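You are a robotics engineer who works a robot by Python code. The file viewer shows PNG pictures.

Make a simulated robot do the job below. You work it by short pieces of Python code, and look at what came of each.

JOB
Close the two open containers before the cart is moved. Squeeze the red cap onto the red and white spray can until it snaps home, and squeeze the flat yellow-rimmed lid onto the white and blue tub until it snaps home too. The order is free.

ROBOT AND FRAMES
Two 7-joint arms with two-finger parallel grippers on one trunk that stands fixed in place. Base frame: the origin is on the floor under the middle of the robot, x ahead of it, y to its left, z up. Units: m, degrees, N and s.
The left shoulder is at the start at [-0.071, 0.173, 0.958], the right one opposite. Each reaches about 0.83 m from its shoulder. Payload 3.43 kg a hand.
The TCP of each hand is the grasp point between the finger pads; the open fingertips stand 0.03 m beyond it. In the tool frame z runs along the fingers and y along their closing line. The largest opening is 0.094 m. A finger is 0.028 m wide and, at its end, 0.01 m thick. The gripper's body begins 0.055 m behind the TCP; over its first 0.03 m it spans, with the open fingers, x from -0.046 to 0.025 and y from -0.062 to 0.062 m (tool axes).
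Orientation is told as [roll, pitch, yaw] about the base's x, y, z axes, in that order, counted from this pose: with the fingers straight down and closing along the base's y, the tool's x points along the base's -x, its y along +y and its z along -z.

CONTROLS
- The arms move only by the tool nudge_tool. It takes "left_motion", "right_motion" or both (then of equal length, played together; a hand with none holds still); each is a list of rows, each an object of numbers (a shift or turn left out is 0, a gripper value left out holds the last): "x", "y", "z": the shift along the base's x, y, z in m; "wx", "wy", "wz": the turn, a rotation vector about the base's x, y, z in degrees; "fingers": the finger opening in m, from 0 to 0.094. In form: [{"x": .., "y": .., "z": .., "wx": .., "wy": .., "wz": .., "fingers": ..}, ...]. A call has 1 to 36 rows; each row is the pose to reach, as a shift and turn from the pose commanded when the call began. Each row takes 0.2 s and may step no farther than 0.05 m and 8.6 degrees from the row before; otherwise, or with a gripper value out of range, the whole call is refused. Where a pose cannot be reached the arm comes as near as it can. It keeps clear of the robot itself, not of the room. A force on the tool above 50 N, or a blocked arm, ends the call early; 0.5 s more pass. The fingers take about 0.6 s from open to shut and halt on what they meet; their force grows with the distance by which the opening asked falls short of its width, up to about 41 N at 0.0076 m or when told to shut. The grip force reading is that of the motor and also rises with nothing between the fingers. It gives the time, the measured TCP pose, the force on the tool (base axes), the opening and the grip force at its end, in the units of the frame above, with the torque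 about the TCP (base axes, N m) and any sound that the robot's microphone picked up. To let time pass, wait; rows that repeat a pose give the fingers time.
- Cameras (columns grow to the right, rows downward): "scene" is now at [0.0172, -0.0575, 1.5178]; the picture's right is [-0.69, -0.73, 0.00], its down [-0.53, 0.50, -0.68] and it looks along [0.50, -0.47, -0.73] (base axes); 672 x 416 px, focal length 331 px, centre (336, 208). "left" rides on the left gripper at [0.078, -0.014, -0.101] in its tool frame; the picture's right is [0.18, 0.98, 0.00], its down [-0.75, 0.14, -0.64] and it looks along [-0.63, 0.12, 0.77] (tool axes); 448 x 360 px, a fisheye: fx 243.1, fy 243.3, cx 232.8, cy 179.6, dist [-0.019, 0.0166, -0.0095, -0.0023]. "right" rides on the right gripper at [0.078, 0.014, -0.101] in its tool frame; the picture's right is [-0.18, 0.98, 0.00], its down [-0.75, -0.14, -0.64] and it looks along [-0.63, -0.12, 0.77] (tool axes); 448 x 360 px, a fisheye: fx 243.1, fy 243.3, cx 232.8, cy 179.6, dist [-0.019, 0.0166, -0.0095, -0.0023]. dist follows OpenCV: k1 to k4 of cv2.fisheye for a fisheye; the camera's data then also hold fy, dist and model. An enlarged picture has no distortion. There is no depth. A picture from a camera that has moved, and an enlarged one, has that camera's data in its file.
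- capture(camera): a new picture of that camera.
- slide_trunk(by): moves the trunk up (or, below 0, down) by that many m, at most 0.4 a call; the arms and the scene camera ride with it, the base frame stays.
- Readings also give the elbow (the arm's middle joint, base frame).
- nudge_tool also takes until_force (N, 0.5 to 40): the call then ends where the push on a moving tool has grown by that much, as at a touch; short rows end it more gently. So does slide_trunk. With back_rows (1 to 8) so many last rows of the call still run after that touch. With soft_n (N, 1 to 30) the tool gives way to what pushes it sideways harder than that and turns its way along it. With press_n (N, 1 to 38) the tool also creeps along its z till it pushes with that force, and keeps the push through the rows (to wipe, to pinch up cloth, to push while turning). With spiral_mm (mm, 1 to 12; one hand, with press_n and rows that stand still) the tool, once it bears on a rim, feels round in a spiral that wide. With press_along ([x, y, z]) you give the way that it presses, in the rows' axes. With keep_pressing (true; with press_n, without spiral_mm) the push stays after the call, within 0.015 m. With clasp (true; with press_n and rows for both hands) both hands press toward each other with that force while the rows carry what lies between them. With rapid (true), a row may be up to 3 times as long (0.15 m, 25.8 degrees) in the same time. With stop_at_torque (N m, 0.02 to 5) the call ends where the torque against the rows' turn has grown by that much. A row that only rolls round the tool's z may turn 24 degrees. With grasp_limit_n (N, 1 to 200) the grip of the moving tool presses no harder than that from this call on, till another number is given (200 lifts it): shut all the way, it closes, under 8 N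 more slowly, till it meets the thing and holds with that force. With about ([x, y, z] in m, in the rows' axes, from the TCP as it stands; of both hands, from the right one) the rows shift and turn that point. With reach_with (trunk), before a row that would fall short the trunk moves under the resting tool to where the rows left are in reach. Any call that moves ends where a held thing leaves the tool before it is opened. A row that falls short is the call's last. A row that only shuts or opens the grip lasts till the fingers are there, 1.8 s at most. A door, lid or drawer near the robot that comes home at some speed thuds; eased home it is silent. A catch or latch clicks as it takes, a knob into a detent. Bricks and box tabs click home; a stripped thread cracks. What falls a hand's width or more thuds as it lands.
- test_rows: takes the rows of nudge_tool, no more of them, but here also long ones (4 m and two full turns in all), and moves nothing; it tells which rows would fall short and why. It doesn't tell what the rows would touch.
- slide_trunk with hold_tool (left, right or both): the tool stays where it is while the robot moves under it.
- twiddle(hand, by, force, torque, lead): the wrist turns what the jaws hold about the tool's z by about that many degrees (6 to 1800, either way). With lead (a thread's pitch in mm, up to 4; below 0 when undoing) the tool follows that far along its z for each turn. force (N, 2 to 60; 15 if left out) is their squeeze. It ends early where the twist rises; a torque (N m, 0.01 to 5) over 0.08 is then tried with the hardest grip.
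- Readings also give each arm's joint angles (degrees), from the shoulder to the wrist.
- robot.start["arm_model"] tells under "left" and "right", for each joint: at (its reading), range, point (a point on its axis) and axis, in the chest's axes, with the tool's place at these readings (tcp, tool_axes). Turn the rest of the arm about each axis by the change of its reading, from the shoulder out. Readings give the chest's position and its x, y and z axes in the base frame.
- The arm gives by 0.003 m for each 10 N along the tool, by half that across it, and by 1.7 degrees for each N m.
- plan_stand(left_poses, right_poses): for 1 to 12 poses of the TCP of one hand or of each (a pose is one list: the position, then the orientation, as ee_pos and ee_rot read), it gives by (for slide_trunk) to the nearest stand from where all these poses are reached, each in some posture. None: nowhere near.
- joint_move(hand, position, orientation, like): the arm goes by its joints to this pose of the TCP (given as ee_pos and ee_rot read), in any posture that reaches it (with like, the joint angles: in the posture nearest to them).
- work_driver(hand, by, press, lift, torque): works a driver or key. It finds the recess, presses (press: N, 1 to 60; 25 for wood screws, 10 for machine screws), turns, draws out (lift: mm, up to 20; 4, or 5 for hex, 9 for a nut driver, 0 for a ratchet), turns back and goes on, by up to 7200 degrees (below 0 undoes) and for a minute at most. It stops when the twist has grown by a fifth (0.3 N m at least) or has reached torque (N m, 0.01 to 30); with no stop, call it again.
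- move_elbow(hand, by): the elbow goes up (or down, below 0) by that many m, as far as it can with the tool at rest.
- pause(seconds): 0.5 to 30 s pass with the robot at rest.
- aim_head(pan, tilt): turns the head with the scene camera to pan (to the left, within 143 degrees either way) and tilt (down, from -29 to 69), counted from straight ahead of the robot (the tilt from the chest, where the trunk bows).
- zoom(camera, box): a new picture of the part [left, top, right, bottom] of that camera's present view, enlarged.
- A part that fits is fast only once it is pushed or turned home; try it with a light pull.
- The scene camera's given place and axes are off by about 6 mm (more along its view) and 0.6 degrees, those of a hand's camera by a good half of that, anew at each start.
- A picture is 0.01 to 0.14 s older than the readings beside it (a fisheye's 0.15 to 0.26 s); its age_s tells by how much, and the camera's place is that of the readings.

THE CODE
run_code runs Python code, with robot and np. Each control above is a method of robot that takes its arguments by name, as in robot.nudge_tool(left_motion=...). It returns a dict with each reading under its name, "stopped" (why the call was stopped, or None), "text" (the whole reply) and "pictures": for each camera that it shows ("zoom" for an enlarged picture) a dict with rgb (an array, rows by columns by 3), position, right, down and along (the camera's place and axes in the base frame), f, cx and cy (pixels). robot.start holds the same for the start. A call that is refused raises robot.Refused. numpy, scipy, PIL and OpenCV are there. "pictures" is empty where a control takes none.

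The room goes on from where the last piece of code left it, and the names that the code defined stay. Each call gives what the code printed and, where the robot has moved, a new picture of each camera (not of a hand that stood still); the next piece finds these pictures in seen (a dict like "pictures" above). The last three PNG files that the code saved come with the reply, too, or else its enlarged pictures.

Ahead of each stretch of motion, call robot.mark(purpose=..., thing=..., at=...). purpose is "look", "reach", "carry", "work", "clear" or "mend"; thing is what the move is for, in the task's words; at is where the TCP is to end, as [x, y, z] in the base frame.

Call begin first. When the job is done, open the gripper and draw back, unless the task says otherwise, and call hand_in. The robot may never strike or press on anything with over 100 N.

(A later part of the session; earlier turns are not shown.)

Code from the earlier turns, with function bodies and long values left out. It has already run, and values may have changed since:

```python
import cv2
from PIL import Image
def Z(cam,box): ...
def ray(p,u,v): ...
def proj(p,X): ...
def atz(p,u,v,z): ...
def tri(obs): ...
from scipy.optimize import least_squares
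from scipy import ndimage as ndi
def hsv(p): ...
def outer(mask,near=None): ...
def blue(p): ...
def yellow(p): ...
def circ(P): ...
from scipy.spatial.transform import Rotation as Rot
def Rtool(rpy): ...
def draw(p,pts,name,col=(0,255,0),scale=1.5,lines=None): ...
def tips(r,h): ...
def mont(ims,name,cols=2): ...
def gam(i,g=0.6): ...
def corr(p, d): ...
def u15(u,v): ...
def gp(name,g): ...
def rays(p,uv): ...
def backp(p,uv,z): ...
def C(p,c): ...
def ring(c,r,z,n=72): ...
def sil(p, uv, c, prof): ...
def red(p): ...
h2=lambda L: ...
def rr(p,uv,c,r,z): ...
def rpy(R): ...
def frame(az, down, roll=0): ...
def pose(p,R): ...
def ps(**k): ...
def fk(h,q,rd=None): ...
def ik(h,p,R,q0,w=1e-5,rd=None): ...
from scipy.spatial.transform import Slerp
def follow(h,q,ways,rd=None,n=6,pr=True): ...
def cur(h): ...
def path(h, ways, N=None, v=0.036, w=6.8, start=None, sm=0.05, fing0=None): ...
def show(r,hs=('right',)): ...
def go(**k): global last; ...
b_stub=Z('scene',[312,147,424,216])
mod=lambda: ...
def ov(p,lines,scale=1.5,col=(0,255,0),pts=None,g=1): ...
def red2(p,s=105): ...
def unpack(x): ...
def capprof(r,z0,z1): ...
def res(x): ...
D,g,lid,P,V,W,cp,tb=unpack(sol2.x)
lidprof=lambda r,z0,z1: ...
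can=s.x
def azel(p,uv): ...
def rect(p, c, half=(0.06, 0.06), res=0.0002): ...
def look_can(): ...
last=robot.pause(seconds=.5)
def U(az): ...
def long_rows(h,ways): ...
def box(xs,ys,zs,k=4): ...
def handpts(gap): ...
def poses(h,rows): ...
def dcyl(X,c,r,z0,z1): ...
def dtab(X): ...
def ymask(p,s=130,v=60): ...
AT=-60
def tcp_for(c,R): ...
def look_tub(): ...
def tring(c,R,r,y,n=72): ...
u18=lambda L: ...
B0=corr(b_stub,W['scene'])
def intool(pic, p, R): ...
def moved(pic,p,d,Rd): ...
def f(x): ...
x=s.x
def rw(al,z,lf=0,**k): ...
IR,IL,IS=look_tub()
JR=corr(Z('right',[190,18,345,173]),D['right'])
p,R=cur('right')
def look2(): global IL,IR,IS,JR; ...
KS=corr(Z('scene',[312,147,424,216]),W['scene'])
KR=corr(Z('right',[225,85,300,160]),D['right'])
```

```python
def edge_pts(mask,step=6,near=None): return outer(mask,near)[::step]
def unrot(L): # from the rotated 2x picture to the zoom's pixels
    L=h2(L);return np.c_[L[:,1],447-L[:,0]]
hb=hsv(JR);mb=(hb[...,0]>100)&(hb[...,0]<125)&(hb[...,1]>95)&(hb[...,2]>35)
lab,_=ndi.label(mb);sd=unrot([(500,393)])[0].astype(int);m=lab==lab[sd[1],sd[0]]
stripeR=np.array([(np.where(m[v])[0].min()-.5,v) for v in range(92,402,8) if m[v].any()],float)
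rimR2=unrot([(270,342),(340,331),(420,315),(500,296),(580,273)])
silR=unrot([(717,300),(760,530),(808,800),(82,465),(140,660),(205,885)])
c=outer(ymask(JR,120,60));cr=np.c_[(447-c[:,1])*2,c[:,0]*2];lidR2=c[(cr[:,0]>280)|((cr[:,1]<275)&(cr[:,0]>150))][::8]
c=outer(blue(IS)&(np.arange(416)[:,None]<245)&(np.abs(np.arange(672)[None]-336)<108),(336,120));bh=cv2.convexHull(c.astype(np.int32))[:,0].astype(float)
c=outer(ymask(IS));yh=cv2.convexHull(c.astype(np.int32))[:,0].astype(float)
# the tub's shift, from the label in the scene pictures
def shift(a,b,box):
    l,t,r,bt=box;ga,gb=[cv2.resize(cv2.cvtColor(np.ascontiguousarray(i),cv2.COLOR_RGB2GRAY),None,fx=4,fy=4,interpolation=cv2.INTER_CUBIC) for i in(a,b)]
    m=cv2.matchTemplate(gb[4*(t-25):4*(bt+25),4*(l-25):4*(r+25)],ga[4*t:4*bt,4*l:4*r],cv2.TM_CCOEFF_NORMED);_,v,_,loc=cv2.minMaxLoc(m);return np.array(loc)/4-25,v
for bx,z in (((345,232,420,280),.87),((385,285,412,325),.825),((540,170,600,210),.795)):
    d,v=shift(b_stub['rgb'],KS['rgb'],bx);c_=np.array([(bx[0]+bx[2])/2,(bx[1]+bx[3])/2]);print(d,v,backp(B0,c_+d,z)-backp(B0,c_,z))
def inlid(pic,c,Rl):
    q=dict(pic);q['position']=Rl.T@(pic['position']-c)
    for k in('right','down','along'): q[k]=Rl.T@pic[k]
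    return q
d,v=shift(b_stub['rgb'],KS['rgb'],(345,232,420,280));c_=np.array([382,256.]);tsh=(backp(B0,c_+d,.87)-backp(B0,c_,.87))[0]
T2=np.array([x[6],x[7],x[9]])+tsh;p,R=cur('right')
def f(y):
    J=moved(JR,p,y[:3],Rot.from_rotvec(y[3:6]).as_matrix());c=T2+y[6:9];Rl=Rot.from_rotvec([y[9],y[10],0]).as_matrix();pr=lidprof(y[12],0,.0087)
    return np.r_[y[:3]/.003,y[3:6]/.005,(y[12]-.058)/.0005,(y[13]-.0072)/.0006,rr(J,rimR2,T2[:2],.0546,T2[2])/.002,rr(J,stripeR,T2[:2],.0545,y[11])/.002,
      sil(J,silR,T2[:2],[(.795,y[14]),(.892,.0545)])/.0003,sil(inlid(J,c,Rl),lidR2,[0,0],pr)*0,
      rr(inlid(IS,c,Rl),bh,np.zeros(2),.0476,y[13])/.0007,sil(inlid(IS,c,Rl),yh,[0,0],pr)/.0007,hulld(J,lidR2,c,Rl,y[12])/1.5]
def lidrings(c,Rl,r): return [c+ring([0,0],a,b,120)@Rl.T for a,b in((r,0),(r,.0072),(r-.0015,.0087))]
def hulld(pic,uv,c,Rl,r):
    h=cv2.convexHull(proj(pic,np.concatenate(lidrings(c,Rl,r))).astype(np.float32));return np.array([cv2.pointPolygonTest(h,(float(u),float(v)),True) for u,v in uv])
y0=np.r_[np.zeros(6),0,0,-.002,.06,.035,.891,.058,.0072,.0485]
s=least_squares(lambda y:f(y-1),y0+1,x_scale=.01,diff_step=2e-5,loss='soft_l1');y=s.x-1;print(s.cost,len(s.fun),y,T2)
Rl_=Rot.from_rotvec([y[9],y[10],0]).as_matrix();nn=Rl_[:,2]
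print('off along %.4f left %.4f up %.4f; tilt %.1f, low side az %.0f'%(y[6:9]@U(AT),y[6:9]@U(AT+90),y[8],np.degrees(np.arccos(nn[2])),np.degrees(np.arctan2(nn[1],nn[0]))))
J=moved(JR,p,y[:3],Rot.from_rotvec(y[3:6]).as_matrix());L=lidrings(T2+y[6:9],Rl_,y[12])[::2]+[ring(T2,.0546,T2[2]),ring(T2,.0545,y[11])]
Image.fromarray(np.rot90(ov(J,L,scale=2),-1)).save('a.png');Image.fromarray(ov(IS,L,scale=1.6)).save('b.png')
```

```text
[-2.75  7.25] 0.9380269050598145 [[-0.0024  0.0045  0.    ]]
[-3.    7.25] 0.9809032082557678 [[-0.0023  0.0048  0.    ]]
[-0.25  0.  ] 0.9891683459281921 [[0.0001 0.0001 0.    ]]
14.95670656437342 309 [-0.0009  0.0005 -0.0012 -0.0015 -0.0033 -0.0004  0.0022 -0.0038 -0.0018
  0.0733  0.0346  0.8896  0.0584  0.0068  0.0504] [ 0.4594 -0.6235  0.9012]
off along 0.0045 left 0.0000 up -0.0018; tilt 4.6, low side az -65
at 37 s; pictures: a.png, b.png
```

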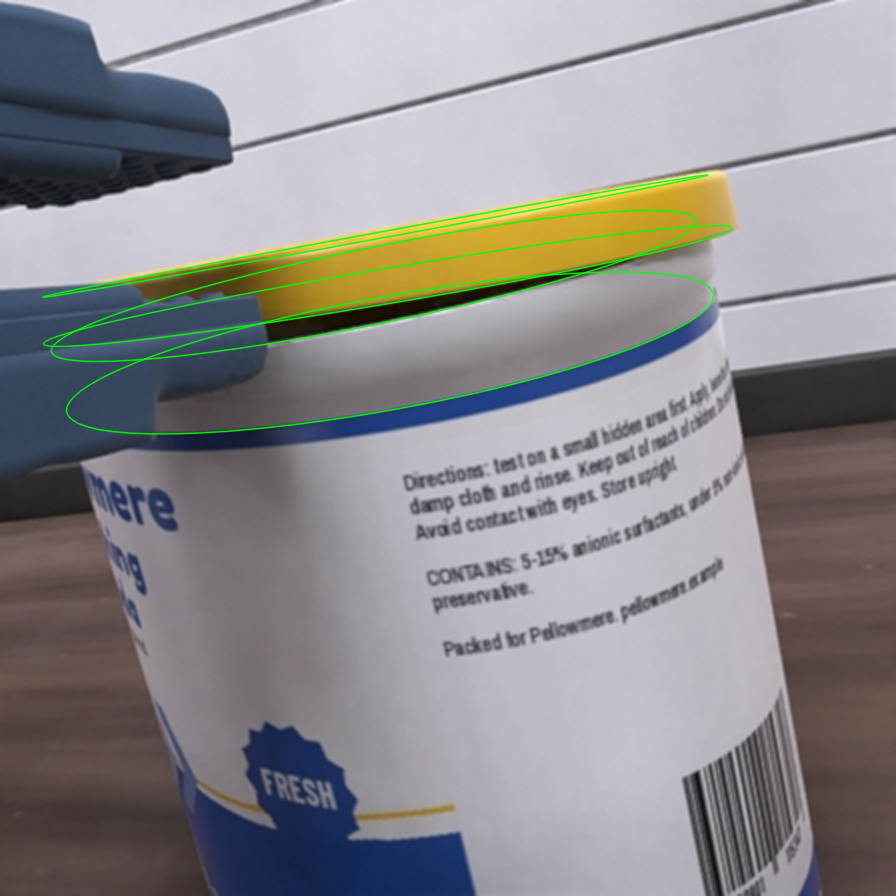

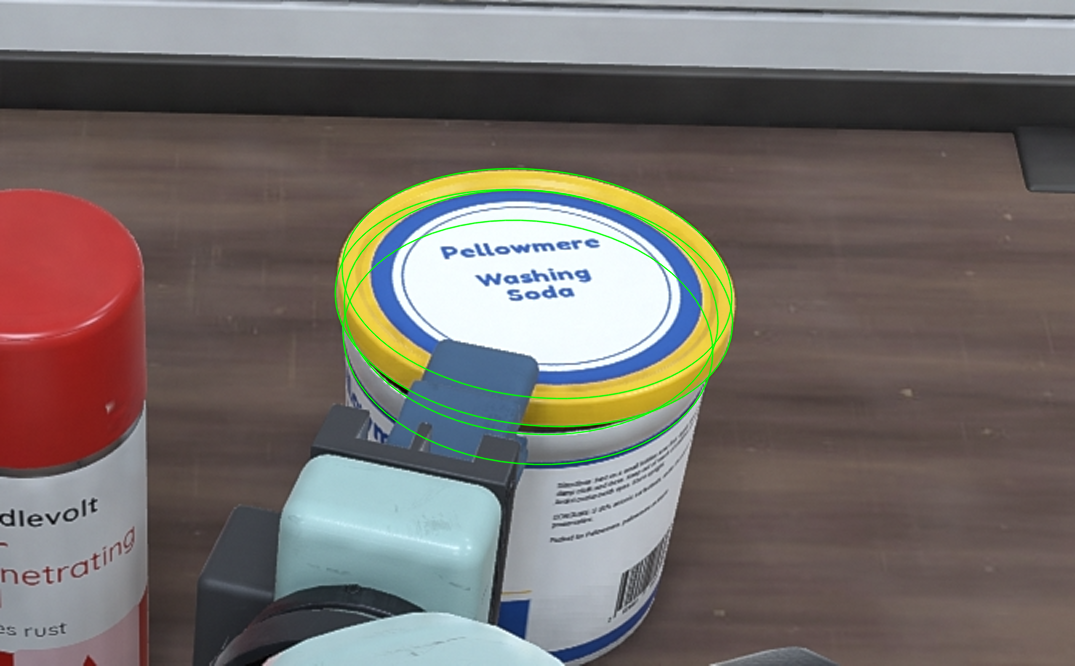

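```python
p,R=cur('right');q=np.array(last['right_joint angles'])
cpt=T2+U(-62)*.0075;cpt[2]=.917
CORN=np.array([.014,0,.03])
def plan(az,dn,roll):
    Rq=frame(az,dn,roll);pq=cpt-Rq@CORN
    Rm=Slerp([0,1],Rot.from_matrix([R,Rq]))([.14,.85]).as_matrix()
    return path('right',[(p+[0,0,.035],Rm[0],None),(pq+[0,0,.018]-U(az)*.006,Rm[1],None),(pq,Rq,None)],sm=.05,w=7.4),pq,Rq
for az,dn in ((-60,55),(-65,50),(-50,55)):
    rows,pq,Rq=plan(az,dn,0);print(az,dn,len(rows),robot.test_rows(right_motion=rows)['text'])
rows,pq,Rq=plan(-62,55,0)
for p_,R_,f_ in poses('right',rows):
    X=p_+handpts(f_)@R_.T;q,er=ik('right',p_,R_,q,rd=last)
    print(p_.round(3),'can %.3f tub %.3f'%(dcyl(X,can,.033,.79,.97),dcyl(X,T2,.059,.79,.912)),q.round(0),round(er,3))
```

```text
-60 55 16 every row is in reach
-65 50 16 every row is in reach
-50 55 15 every row is in reach
[ 0.413 -0.543  0.93 ] can 0.052 tub 0.006 [  -8.   26.  -39.  106. -136.   51.   69.] 0.0
[ 0.414 -0.543  0.942] can 0.051 tub 0.010 [  -9.   24.  -38.  105. -130.   49.   67.] 0.0
[ 0.415 -0.545  0.956] can 0.044 tub 0.019 [ -10.   22.  -37.  102. -122.   47.   64.] 0.0
[ 0.418 -0.551  0.961] can 0.033 tub 0.020 [  -9.   22.  -36.   98. -113.   44.   61.] 0.0
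[ 0.422 -0.559  0.962] can 0.020 tub 0.019 [  -7.   22.  -35.   93. -105.   42.   59.] 0.0
[ 0.427 -0.567  0.963] can 0.010 tub 0.018 [ -5.  23. -34.  89. -96.  40.  56.] 0.0
[ 0.431 -0.575  0.963] can 0.003 tub 0.017 [ -2.  24. -31.  84. -86.  39.  52.] 0.0
[ 0.436 -0.582  0.964] can 0.007 tub 0.017 [  2.  25. -28.  78. -76.  39.  47.] 0.0
[ 0.44  -0.59   0.965] can 0.017 tub 0.017 [  6.  26. -25.  73. -67.  40.  43.] 0.0
[ 0.445 -0.598  0.966] can 0.024 tub 0.018 [ 10.  27. -21.  67. -58.  42.  39.] 0.0
[ 0.449 -0.606  0.966] can 0.030 tub 0.018 [ 14.  29. -17.  60. -50.  45.  36.] 0.0
[ 0.454 -0.613  0.967] can 0.031 tub 0.019 [ 18.  31. -14.  53. -43.  48.  34.] 0.0
[ 0.457 -0.619  0.964] can 0.036 tub 0.017 [ 21.  34. -11.  46. -36.  52.  33.] 0.0
[ 0.459 -0.623  0.957] can 0.039 tub 0.011 [ 24.  36.  -8.  41. -31.  54.  34.] 0.0
[ 0.46  -0.625  0.951] can 0.042 tub 0.007 [ 26.  37.  -7.  38. -28.  55.  35.] 0.0
[ 0.46  -0.625  0.95 ] can 0.043 tub 0.005 [ 27.  38.  -6.  37. -27.  56.  35.] 0.0
at 37 s; pictures: scene
```

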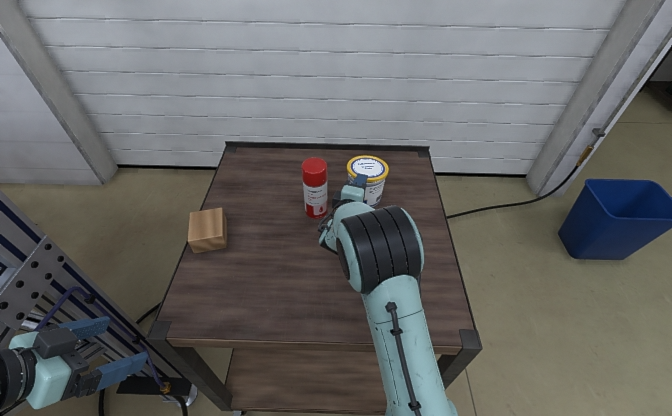

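```python
p,R=cur('right');q=np.array(last['right_joint angles'])
AP=-48;Rq=frame(AP,53,0);pq=cpt-Rq@CORN
rows=path('right',[(p+[0,0,.037],frame(-59,19,-86),None),((p+pq)/2+[0,0,.036],frame(-53,42,-55),None),(pq+[0,0,.018]-U(AP)*.004,frame(AP,52,-13),None),(pq,Rq,None)],sm=.06,w=7.4)
print(len(rows),robot.test_rows(right_motion=rows)['text'])
for p_,R_,f_ in poses('right',rows):
    X=p_+handpts(f_)@R_.T;q,er=ik('right',p_,R_,q,rd=last)
    print(p_.round(3),'can %.3f tub %.3f'%(dcyl(X,can,.033,.79,.97),dcyl(X,T2,.059,.79,.912)),q.round(0),round(er,3))
```

```text
16 every row is in reach
[ 0.413 -0.543  0.932] can 0.052 tub 0.007 [  -8.   25.  -39.  106. -136.   49.   68.] 0.0
[ 0.414 -0.544  0.946] can 0.053 tub 0.012 [  -9.   21.  -39.  105. -131.   43.   62.] 0.0
[ 0.416 -0.548  0.96 ] can 0.052 tub 0.021 [ -10.   18.  -39.  101. -121.   35.   54.] 0.0
[ 0.42  -0.555  0.965] can 0.047 tub 0.022 [  -9.   17.  -39.   97. -109.   29.   46.] 0.0
[ 0.424 -0.563  0.968] can 0.040 tub 0.022 [ -6.  17. -37.  92. -93.  25.  34.] 0.0
[ 0.429 -0.571  0.97 ] can 0.032 tub 0.023 [  1.  17. -31.  87. -75.  24.  20.] 0.0
[ 0.433 -0.579  0.972] can 0.029 tub 0.023 [  9.  17. -23.  81. -58.  25.   6.] 0.0
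[ 0.437 -0.587  0.972] can 0.031 tub 0.024 [ 15.  19. -17.  76. -46.  28.  -0.] 0.0
[ 0.441 -0.594  0.972] can 0.037 tub 0.023 [ 18.  20. -14.  72. -38.  31.  -2.] 0.0
[ 0.445 -0.601  0.971] can 0.043 tub 0.022 [ 21.  22. -12.  67. -33.  34.  -1.] 0.0
[ 0.448 -0.608  0.97 ] can 0.049 tub 0.021 [ 23.  24. -11.  62. -27.  37.   0.] 0.0
[ 0.452 -0.615  0.968] can 0.052 tub 0.021 [ 25.  27.  -9.  57. -23.  40.   2.] 0.0
[ 0.455 -0.62   0.965] can 0.052 tub 0.018 [ 27.  29.  -9.  52. -19.  43.   6.] 0.0
[ 0.457 -0.623  0.958] can 0.049 tub 0.012 [ 27.  31.  -9.  50. -17.  44.  11.] 0.0
[ 0.458 -0.625  0.951] can 0.048 tub 0.007 [ 27.  32. -10.  49. -16.  44.  15.] 0.0
[ 0.458 -0.625  0.949] can 0.047 tub 0.005 [ 27.  32. -10.  49. -15.  44.  16.] 0.0
at 37 s; pictures: scene
```

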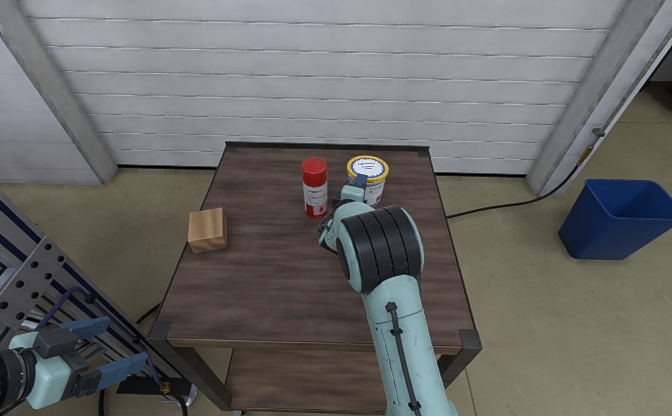

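```python
robot.mark(purpose='reach',thing='yellow-rimmed lid',at=[float(v) for v in pq-[0,0,.01]])
r16=go(right_motion=rows)
def look3():
    global MR,ML,MS
    MR=corr(Z('right',[90,0,360,200]),D['right']);ML=corr(Z('left',[158,132,222,196]),D['left']);MS=corr(Z('scene',[312,147,424,216]),W['scene'])
    mont([cv2.resize(np.rot90(i['rgb'],2),None,fx=1.5,fy=1.5,interpolation=cv2.INTER_CUBIC) for i in (MR,ML)],'a.png');mont([MS['rgb']],'b.png',cols=1)
look3()
p,R=cur('right');print('corner',p+R@CORN,'wanted',cpt)
```

```text
t 41.0 stopped: None
right [0.4593, -0.624, 0.9485] [0.0, -36.9, -48.4] F [-1.3, -0.4, -0.3] T [0.01, -0.02, -0.01] gap 0.0155 0.0 q [25.1, 32.5, -14.4, 48.9, -11.6, 43.5, 15.2] elbow [0.1395, -0.3472, 1.1326]
   right joints allow a turn about the tool's z of: [180.0, -200.0]
   chest position: [-0.0996, -0.0004, 0.9626]
corner [ 0.4638 -0.6291  0.9161] wanted [ 0.463  -0.6301  0.917 ]
at 41 s; pictures: scene, right, a.png, b.png
```

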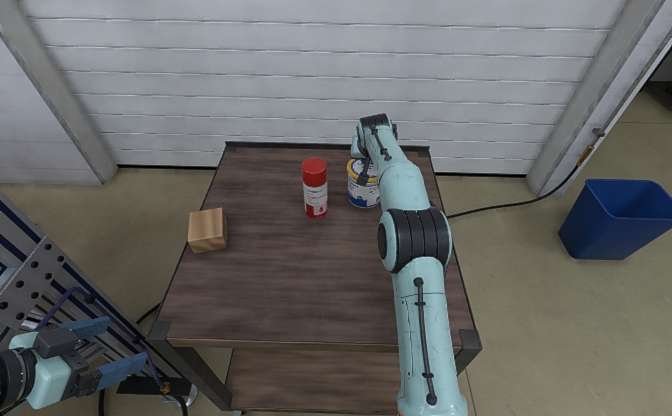

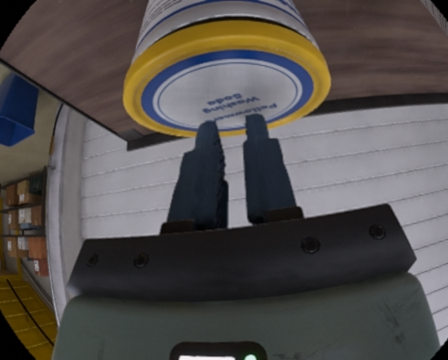

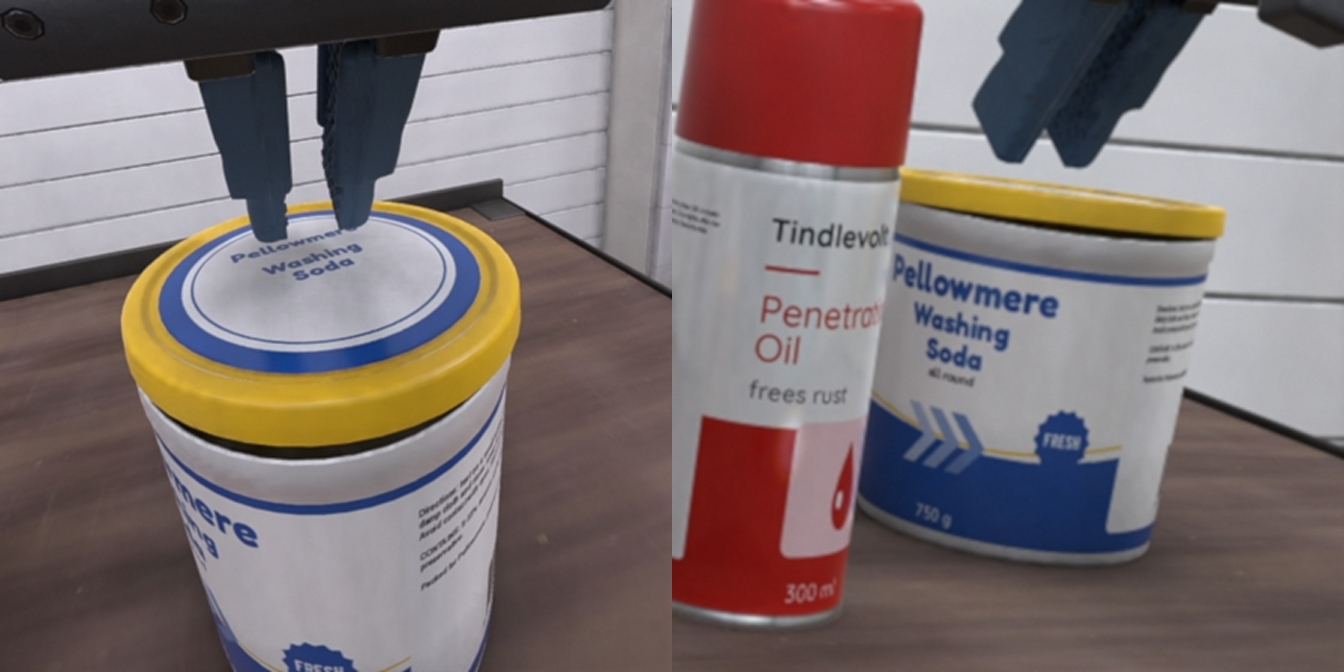

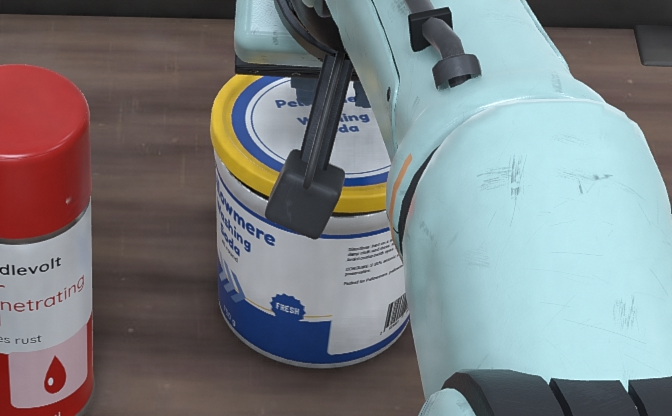

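```python
p,R=cur('right');dv=-U(-62)
robot.mark(purpose='mend',thing='yellow-rimmed lid',at=[float(v) for v in p+dv*.006-[0,0,.013]])
r17=go(right_motion=[dict(z=-.003),dict(z=-.006),dict(z=-.008),dict(z=-.010),dict(z=-.012),dict(z=-.014)],until_force=2.5)
if r17['stopped']:
    r18=go(right_motion=[dict(x=float(dv[0]*s_),y=float(dv[1]*s_)) for s_ in (.0005,.0015,.0027,.004,.005,.006)],press_n=3,press_along=[0,0,-1])
look3()
```

```text
t 42.4 stopped: stopped in row 5 (right hand): the force on the tool changed by as much as was asked; the commanded pose now lies on the row's line, as far along as the tool got
right [0.4589, -0.6237, 0.9419] [0.0, -37.0, -48.3] F [0.6, 0.3, 1.1] T [-0.01, -0.04, 0.0] gap 0.0155 0.0 q [25.1, 32.6, -14.5, 49.7, -11.7, 42.5, 15.4] elbow [0.1437, -0.35, 1.1308]
   right joints allow a turn about the tool's z of: [180.0, -200.0]
   chest position: [-0.0997, -0.0003, 0.9625]
   stopped in row 5 (right hand): the force on the tool changed by as much as was asked; the commanded pose now lies on the row's line, as far along as the tool got
t 43.8 stopped: None
right [0.4566, -0.62, 0.9422] [0.1, -37.2, -48.3] F [0.5, -1.8, 3.5] T [-0.08, -0.05, 0.02] gap 0.0154 0.0 q [24.2, 31.4, -15.0, 52.3, -12.4, 41.1, 16.3] elbow [0.1381, -0.3474, 1.1358]
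   right joints allow a turn about the tool's z of: [180.0, -200.0]
   chest position: [-0.0997, -0.0003, 0.9625]
at 44 s; pictures: scene, right, a.png, b.png
```

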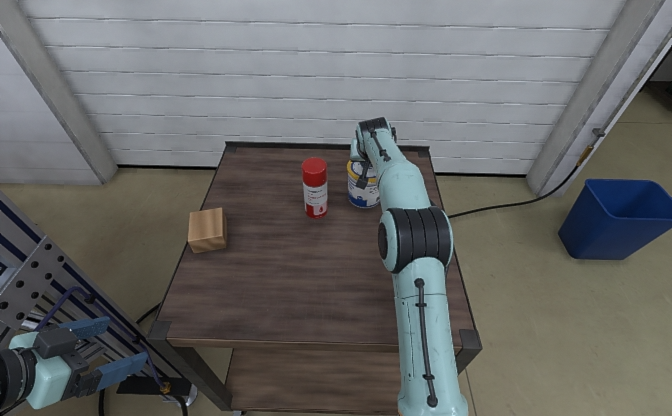

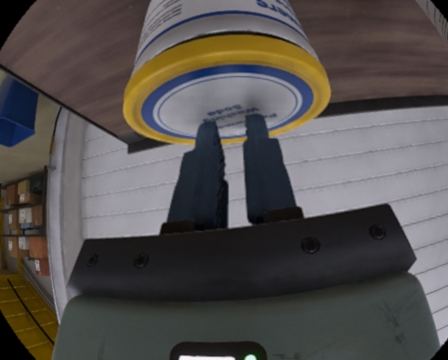

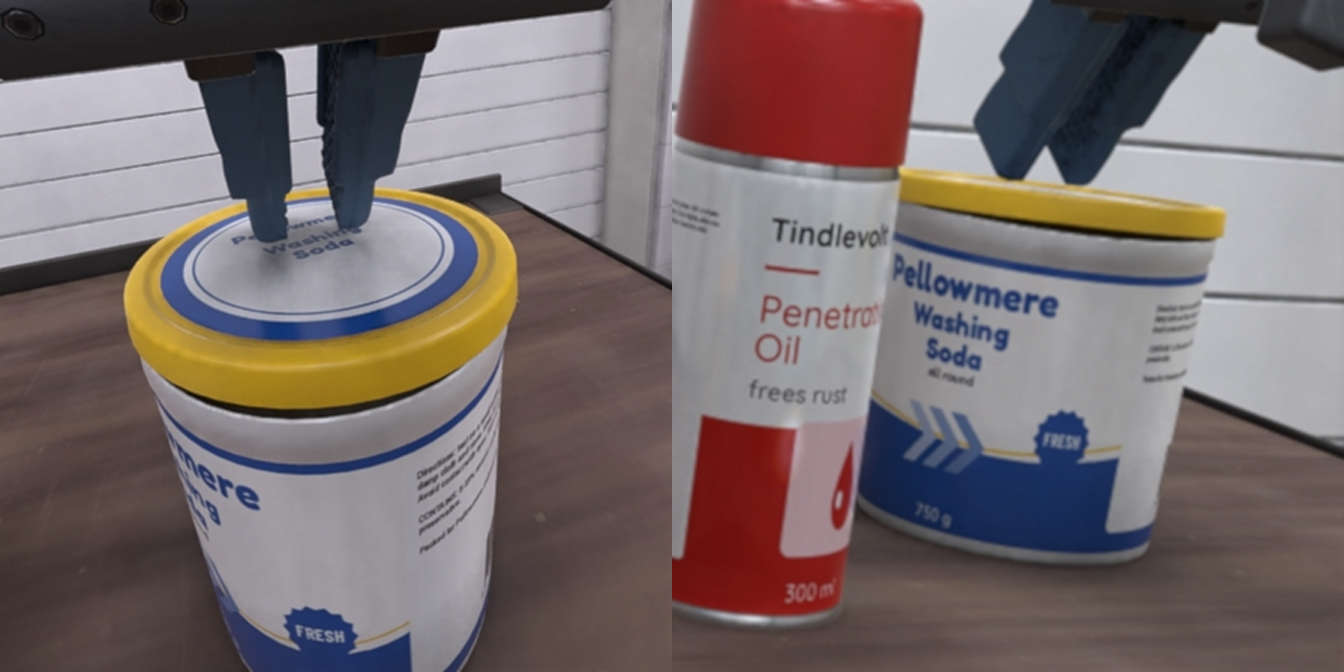

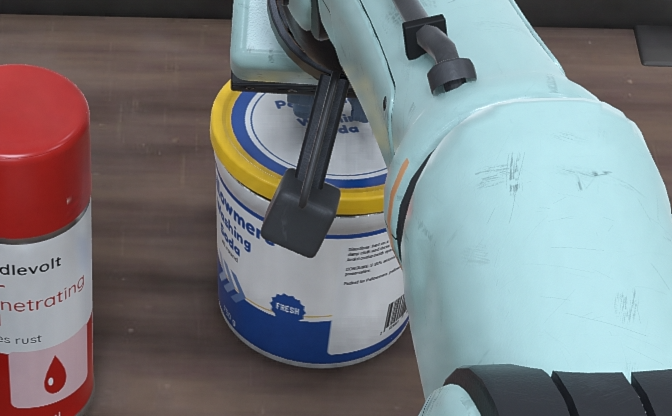

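```python
def un3(L): # from the turned 1.5x picture
    L=(np.array(L,float)+.5)/1.5-.5;return 447-L
def fit3(MR,rim,sil_,y0=None):
    c=outer(ymask(MR,120,60));lp=c[(c[:,1]<285)|(np.abs(c[:,0]-240)>58)][::8]
    hb=hsv(MR);mb=(hb[...,0]>100)&(hb[...,0]<125)&(hb[...,1]>95)&(hb[...,2]>30)
    ym=ymask(MR,120,60);S=[]
    for u in range(125,335,6):
        v0=np.where(ym[:,u])[0].min();vs=np.where(mb[:v0-8,u])[0]
        if len(vs): S.append((u,vs.max()+.5))
    S=np.array(S)
    def f(y):
        c=y[:3];Rl=Rot.from_rotvec([y[3],y[4],0]).as_matrix();t=y[5:8]
        return np.r_[hulld(MR,lp,c,Rl,.0584),rr(MR,S,t[:2],.0545,t[2]-.0116)/.0005,sil(MR,sil_,t[:2],[(t[2]-.106,.0504),(t[2]-.009,.0545)])/.0001,(t[2]-.9025)/.01]
    y0=np.r_[T2,.05,.02,T2];s=least_squares(lambda y:f(y-1),y0+1,x_scale=.01,diff_step=2e-5,loss='soft_l1');y=s.x-1
    nn=Rot.from_rotvec([y[3],y[4],0]).as_matrix()[:,2];o=y[:3]-y[5:8];p,R=cur('right');k=p+R@CORN-y[:3]
    print(round(s.cost,1),len(s.fun),y);print('lid-tub along %.4f left %.4f up %.4f tilt %.1f low az %.0f'%(o@U(-62),o@U(28),o[2],np.degrees(np.arccos(nn[2])),np.degrees(np.arctan2(nn[1],nn[0]))));print('tip-lid along %.4f left %.4f up %.4f'%(k@U(-62),k@U(28),k[2]))
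    return y
y3=fit3(MR,None,un3([(157,400),(200,535),(243,665),(504,370),(500,450),(494,540)]))
```

```text
1260.7 150 [ 0.4589 -0.6266  0.8981  0.0878  0.0519  0.4572 -0.6238  0.9009]
lid-tub along 0.0033 left 0.0002 up -0.0029 tilt 5.8 low az -59
tip-lid along -0.0002 left 0.0028 up 0.0118
at 44 s; pictures: none, as the robot has not moved
```

```python
im=cv2.resize(MR['rgb'],None,fx=2,fy=2,interpolation=cv2.INTER_CUBIC).copy()
c=outer(ymask(MR,120,60));lp=c[(c[:,1]<285)|(np.abs(c[:,0]-240)>58)][::8]
im=ov(MR,lidrings(y3[:3],Rot.from_rotvec([y3[3],y3[4],0]).as_matrix(),.0584)[::2]+[ring(y3[5:7],.0545,y3[7]-.0116)],scale=2)
for u,v in lp: cv2.circle(im,(int(2*u+.5),int(2*v+.5)),2,(255,0,0),-1)
Image.fromarray(im).save('a.png')
```

```text
at 44 s; pictures: a.png
```

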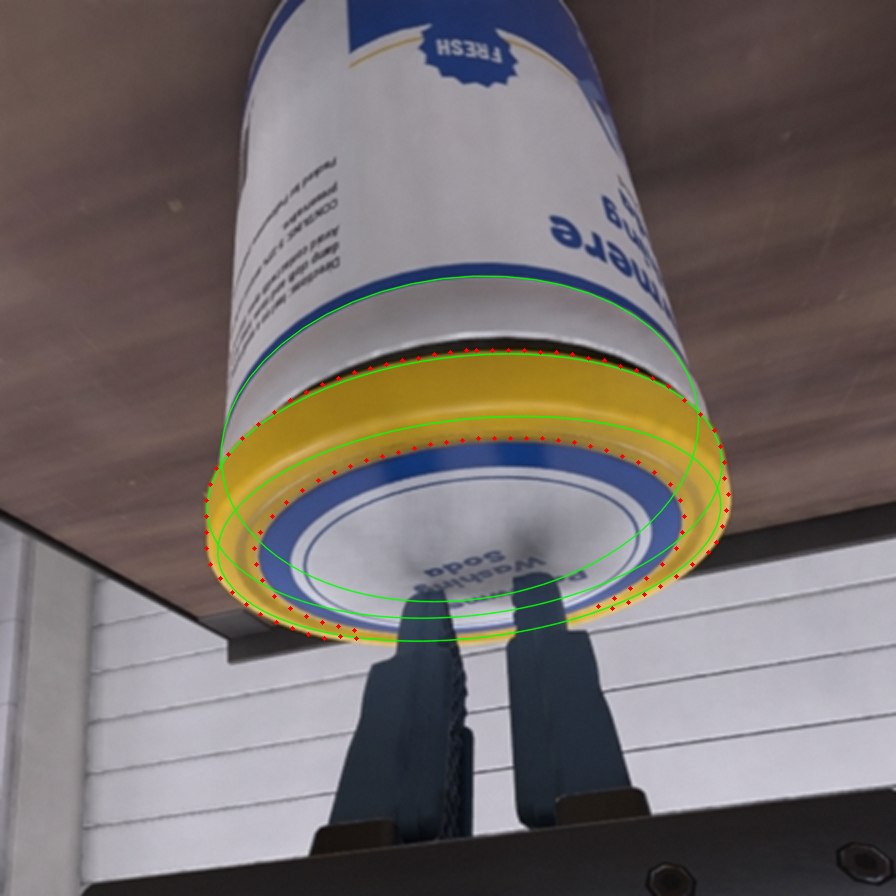

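```python
def fit3(MR,sil_=None):
    ym=ymask(MR,120,60);c=outer(ym);h=cv2.convexHull(c.astype(np.float32))
    lp=np.array([q for q in c if cv2.pointPolygonTest(h,(float(q[0]),float(q[1])),True)<1.])[::6]
    hb=hsv(MR);mb=(hb[...,0]>100)&(hb[...,0]<125)&(hb[...,1]>95)&(hb[...,2]>30);S=[]
    for u in range(int(c[:,0].min())+25,int(c[:,0].max())-35,6):
        v0=np.where(ym[:,u]&(np.arange(448)>=c[:,1].min()))[0].min();vs=np.where(mb[:v0-4,u])[0]
        if len(vs): S.append((u,vs.max()+.5))
    S=np.array(S)
    def f(y):
        c=y[:3];Rl=Rot.from_rotvec([y[3],y[4],0]).as_matrix();t=y[5:8]
        return np.r_[hulld(MR,lp,c,Rl,.0584)-.5,rr(MR,S,t[:2],.0545,t[2]-.0116)/.0005,[] if sil_ is None else sil(MR,sil_,t[:2],[(t[2]-.106,.0504),(t[2]-.009,.0545)])/.0003,(t[2]-.9025)/.003]
    y0=np.r_[T2,.05,.02,T2];s=least_squares(lambda y:f(y-1),y0+1,x_scale=.01,diff_step=2e-5,loss='soft_l1');y=s.x-1
    nn=Rot.from_rotvec([y[3],y[4],0]).as_matrix()[:,2];o=y[:3]-y[5:8];p,R=cur('right');k=p+R@CORN-y[:3]
    print(round(s.cost,1),len(s.fun),y);print('lid-tub along %.4f left %.4f up %.4f tilt %.1f low az %.0f'%(o@U(-62),o@U(28),o[2],np.degrees(np.arccos(nn[2])),np.degrees(np.arctan2(nn[1],nn[0]))));print('tip-lid along %.4f left %.4f up %.4f'%(k@U(-62),k@U(28),k[2]))
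    return y
y3=fit3(MR,un3([(157,400),(200,535),(243,665),(504,370),(500,450),(494,540)]));y3=fit3(MR)
p,R=cur('right')
for dn in (53,48,44):
    Rb=frame(-55,dn,0);cb=T2+U(-60)*.078;cb[2]=.897
    print(dn,robot.test_rows(right_motion=long_rows('right',[(p+[0,0,.008],R),(cb+[0,0,.015]-Rb@CORN,Rb),(cb-Rb@CORN,Rb)]))['text'])
```

```text
19.5 126 [ 0.4584 -0.6259  0.8996  0.0702  0.0407  0.4574 -0.6238  0.9008]
lid-tub along 0.0023 left -0.0001 up -0.0012 tilt 4.6 low az -60
tip-lid along 0.0007 left 0.0029 up 0.0102
15.8 120 [ 0.4584 -0.6259  0.8996  0.0702  0.0407  0.4572 -0.6231  0.9018]
lid-tub along 0.0030 left -0.0002 up -0.0022 tilt 4.6 low az -60
tip-lid along 0.0007 left 0.0029 up 0.0102
53 right hand would fall short: row 2, 3 (row 2: the arm is stretched; short by 0.038 m and 3.0 degrees; no clear posture reaches the last pose from here; with reach_with the robot looks for a place from which the rows are in reach)
48 right hand would fall short: row 2, 3 (row 2: the arm is stretched; short by 0.024 m and 3.0 degrees; the last pose is in reach with the trunk moved by 0.05 m; with reach_with the robot looks for a place from which the rows are in reach)
44 right hand would fall short: row 2 (row 2: the arm is stretched; short by 0.005 m and 1.0 degrees; another posture of the arm reaches the last pose; with reach_with the robot looks for a place from which the rows are in reach)
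at 44 s; pictures: scene
```

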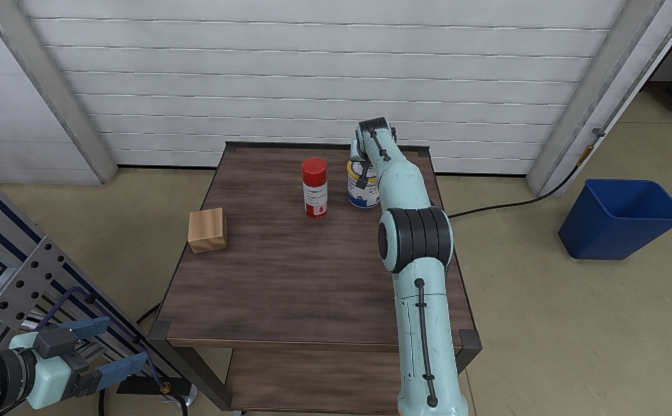

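```python
p,R=cur('right');dv=-U(-60)
robot.mark(purpose='mend',thing='yellow-rimmed lid',at=[float(v) for v in p+dv*.005-[0,0,.003]])
r19=go(right_motion=[dict(x=float(dv[0]*s_),y=float(dv[1]*s_)) for s_ in (.001,.002,.003,.004,.005)],press_n=3.5,press_along=[0,0,-1])
look3();y4=fit3(MR)
```

```text
t 45.3 stopped: None
right [0.4546, -0.6154, 0.9422] [0.1, -37.3, -48.3] F [1.8, -2.9, 3.3] T [-0.06, -0.05, -0.05] gap 0.0155 0.0 q [23.3, 30.0, -15.6, 55.1, -13.1, 39.8, 17.1] elbow [0.134, -0.3434, 1.1431]
   right joints allow a turn about the tool's z of: [180.0, -200.0]
   chest position: [-0.0997, -0.0004, 0.9626]
18.7 109 [ 0.4581 -0.6253  0.8984  0.056   0.0344  0.4571 -0.6228  0.9007]
lid-tub along 0.0026 left -0.0003 up -0.0023 tilt 3.8 low az -58
tip-lid along -0.0035 left 0.0033 up 0.0115
at 45 s; pictures: scene, right, a.png, b.png
```

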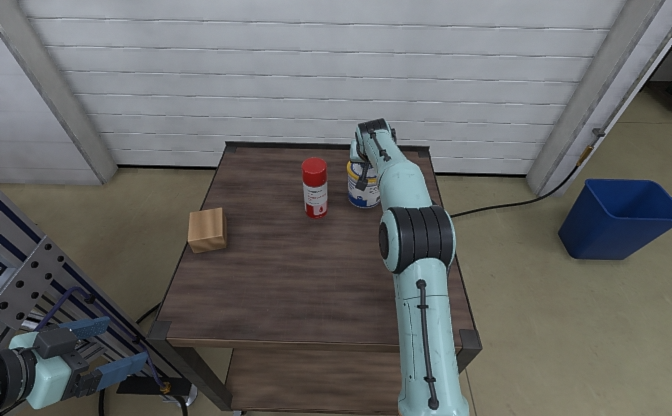

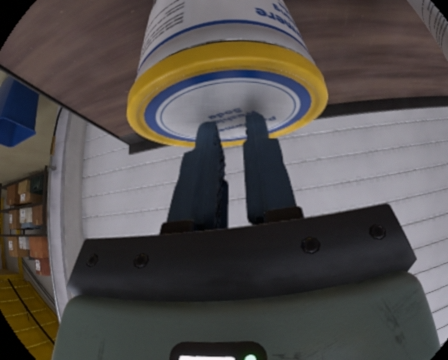

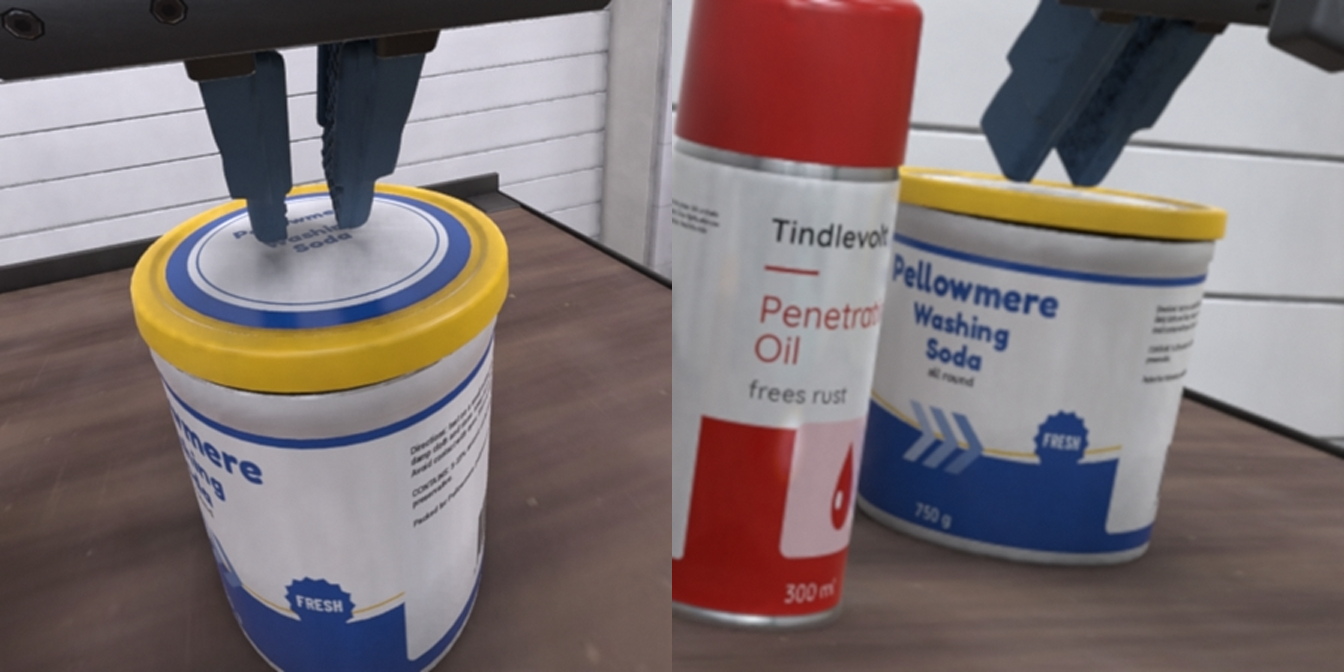

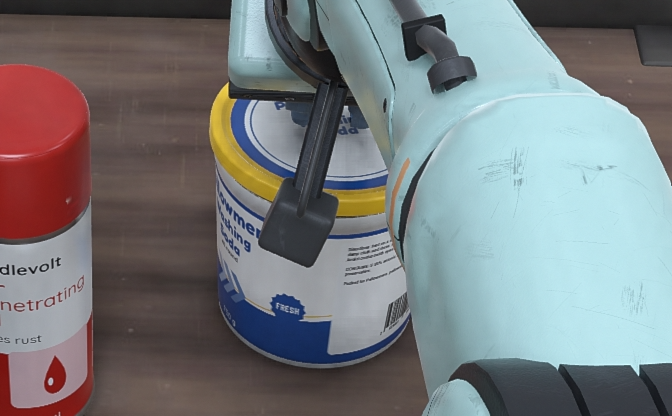

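```python
p,R=cur('right');Rb=frame(-53,46,0);lcn=np.array([y4[0],y4[1],0])
cb=lcn+U(-53)*.0453+U(-59)*.0075+[0,0,.917]
rows=path('right',[(p+[0,0,.012],R,.016),(cb+[0,0,.004]-Rb@CORN-U(-53)*.006,Rb,.085),(cb-Rb@CORN,Rb,.085)],N=7,sm=.05)
t=robot.test_rows(right_motion=rows)['text'];print(t)
if t.startswith('every'):
    robot.mark(purpose='mend',thing='yellow-rimmed lid',at=[float(v) for v in cb-Rb@CORN-[0,0,.015]])
    r20=go(right_motion=rows);look3();y5=fit3(MR)
```

```text
every row is in reach
t 47.1 stopped: None
right [0.4812, -0.6599, 0.9483] [-0.2, -43.7, -52.6] F [0.0, 0.2, 0.2] T [0.02, 0.0, -0.01] gap 0.0845 0.0 q [26.7, 41.5, -17.0, 34.4, -12.2, 43.1, 20.1] elbow [0.164, -0.3599, 1.0869]
   right joints allow a turn about the tool's z of: [160.0, -200.0]
   chest position: [-0.0996, -0.0005, 0.9626]
1484.5 228 [ 0.464  -0.6298  0.8999  0.1631  0.0882  0.393  -0.6055  0.9755]
lid-tub along 0.0548 left 0.0512 up -0.0756 tilt 10.6 low az -62
tip-lid along 0.0451 left 0.0027 up 0.0171
at 47 s; pictures: scene, right, a.png, b.png
```

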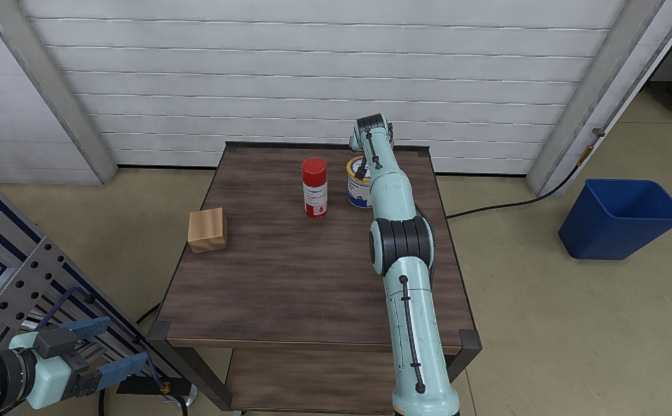

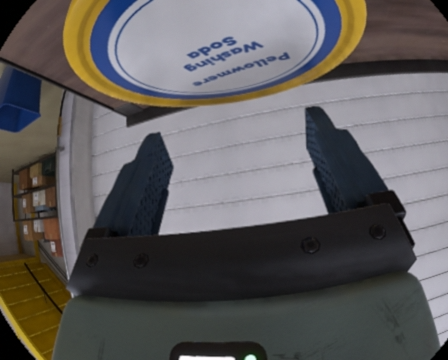

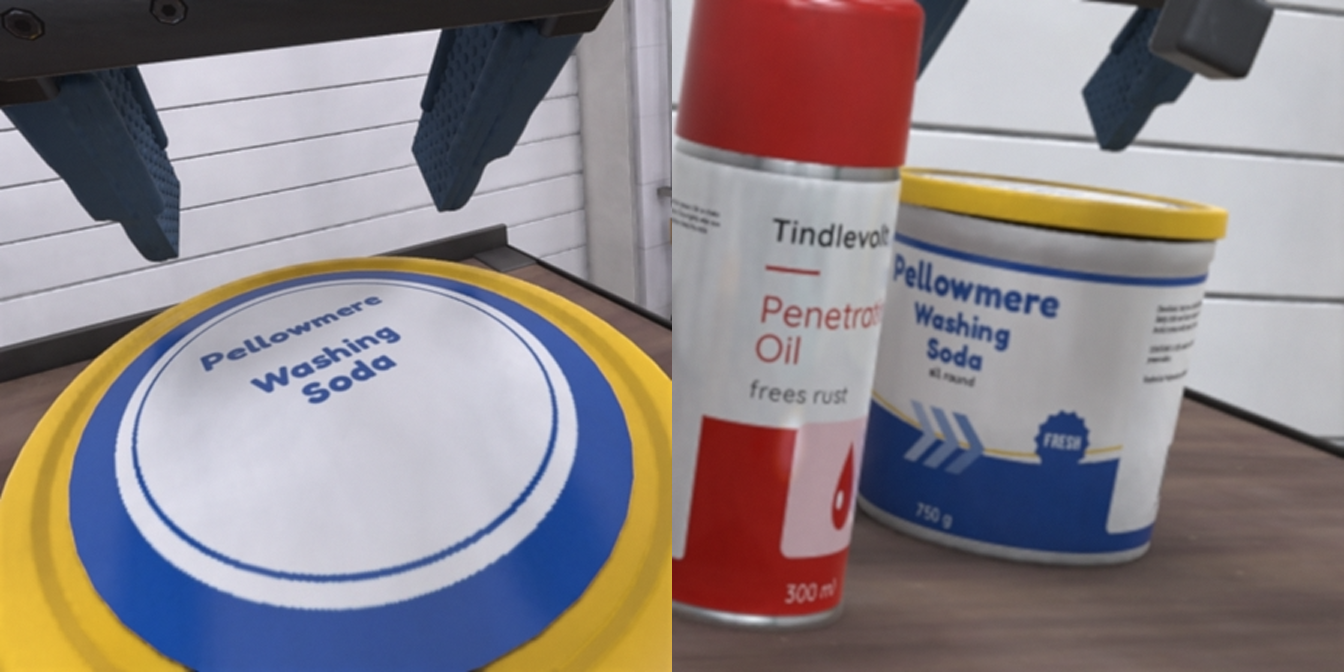

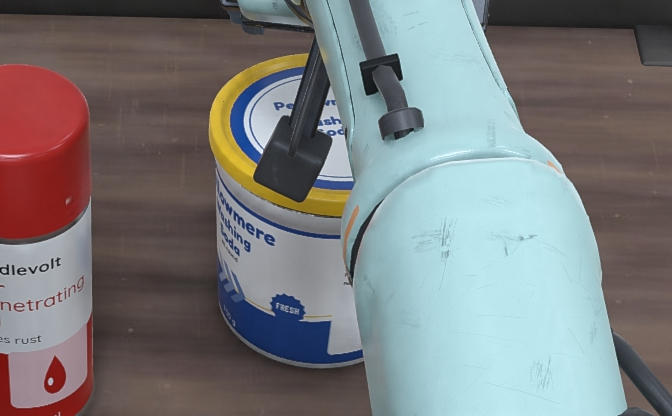

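```python
def fitlabel(MR,seed):
    hb=hsv(MR);mb=(hb[...,0]>100)&(hb[...,0]<130)&(hb[...,1]>80)
    m=(hb[...,1]<70)&(hb[...,2]>110);m=ndi.binary_fill_holes(m);lab,_=ndi.label(ndi.binary_opening(m,iterations=4));c=outer(lab==lab[seed[1],seed[0]])[::8]
    def f(y): return np.r_[rr(inlid(MR,y[:3],Rot.from_rotvec([y[3],y[4],0]).as_matrix()),c,np.zeros(2),.0411,0)/.0005]
    s=least_squares(f,np.r_[T2+[0,0,.005],.05,.03],x_scale=.01,loss='soft_l1');y=s.x;nn=Rot.from_rotvec([y[3],y[4],0]).as_matrix()[:,2]
    print(round(s.cost,1),len(c),y,'tilt %.1f az %.0f'%(np.degrees(np.arccos(nn[2])),np.degrees(np.arctan2(nn[1],nn[0]))));return y
yl=fitlabel(MR,(220,130));p,R=cur('right')
for s_ in (-1,1):
    k=p+R@np.array([.014,s_*.0425,.03])-yl[:3];print(s_,'along %.4f left %.4f up %.4f r %.4f'%(k@U(-53),k@U(37),k[2],np.hypot(*k[:2])))
```

```text
4.8 95 [ 0.4594 -0.6252  0.9065  0.06    0.0298] tilt 3.8 az -64
-1 along 0.0517 left -0.0460 up 0.0105 r 0.0692
1 along 0.0513 left 0.0390 up 0.0103 r 0.0644
at 47 s; pictures: none, as the robot has not moved
```

```python
p,R=cur('right')
def rw2(al,z,lf):
    d=U(-58)*al+U(37)*lf;return dict(x=float(d[0]),y=float(d[1]),z=float(z))
robot.mark(purpose='mend',thing='yellow-rimmed lid',at=[float(v) for v in p-U(-58)*.01+U(37)*.0038-[0,0,.0165]])
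r21=go(right_motion=[rw2(0,-.004,.0025),rw2(0,-.009,.0033),rw2(0,-.0135,.0033),rw2(-.002,-.0165,.0033),rw2(-.005,-.0165,.0033),rw2(-.007,-.0165,.0033),rw2(-.0087,-.0165,.0033),rw2(-.01,-.0165,.0033)],until_force=3)
look3()
```

```text
t 49.0 stopped: None
right [0.4797, -0.6488, 0.9309] [-0.2, -44.0, -52.6] F [0.9, -2.2, 1.1] T [-0.04, -0.04, 0.02] gap 0.0846 0.5 q [24.1, 38.7, -19.1, 43.8, -14.0, 36.9, 23.1] elbow [0.1602, -0.3517, 1.1016]
   right joints allow a turn about the tool's z of: [170.0, -210.0]
   chest position: [-0.0995, -0.0006, 0.9626]
at 49 s; pictures: scene, right, a.png, b.png
```

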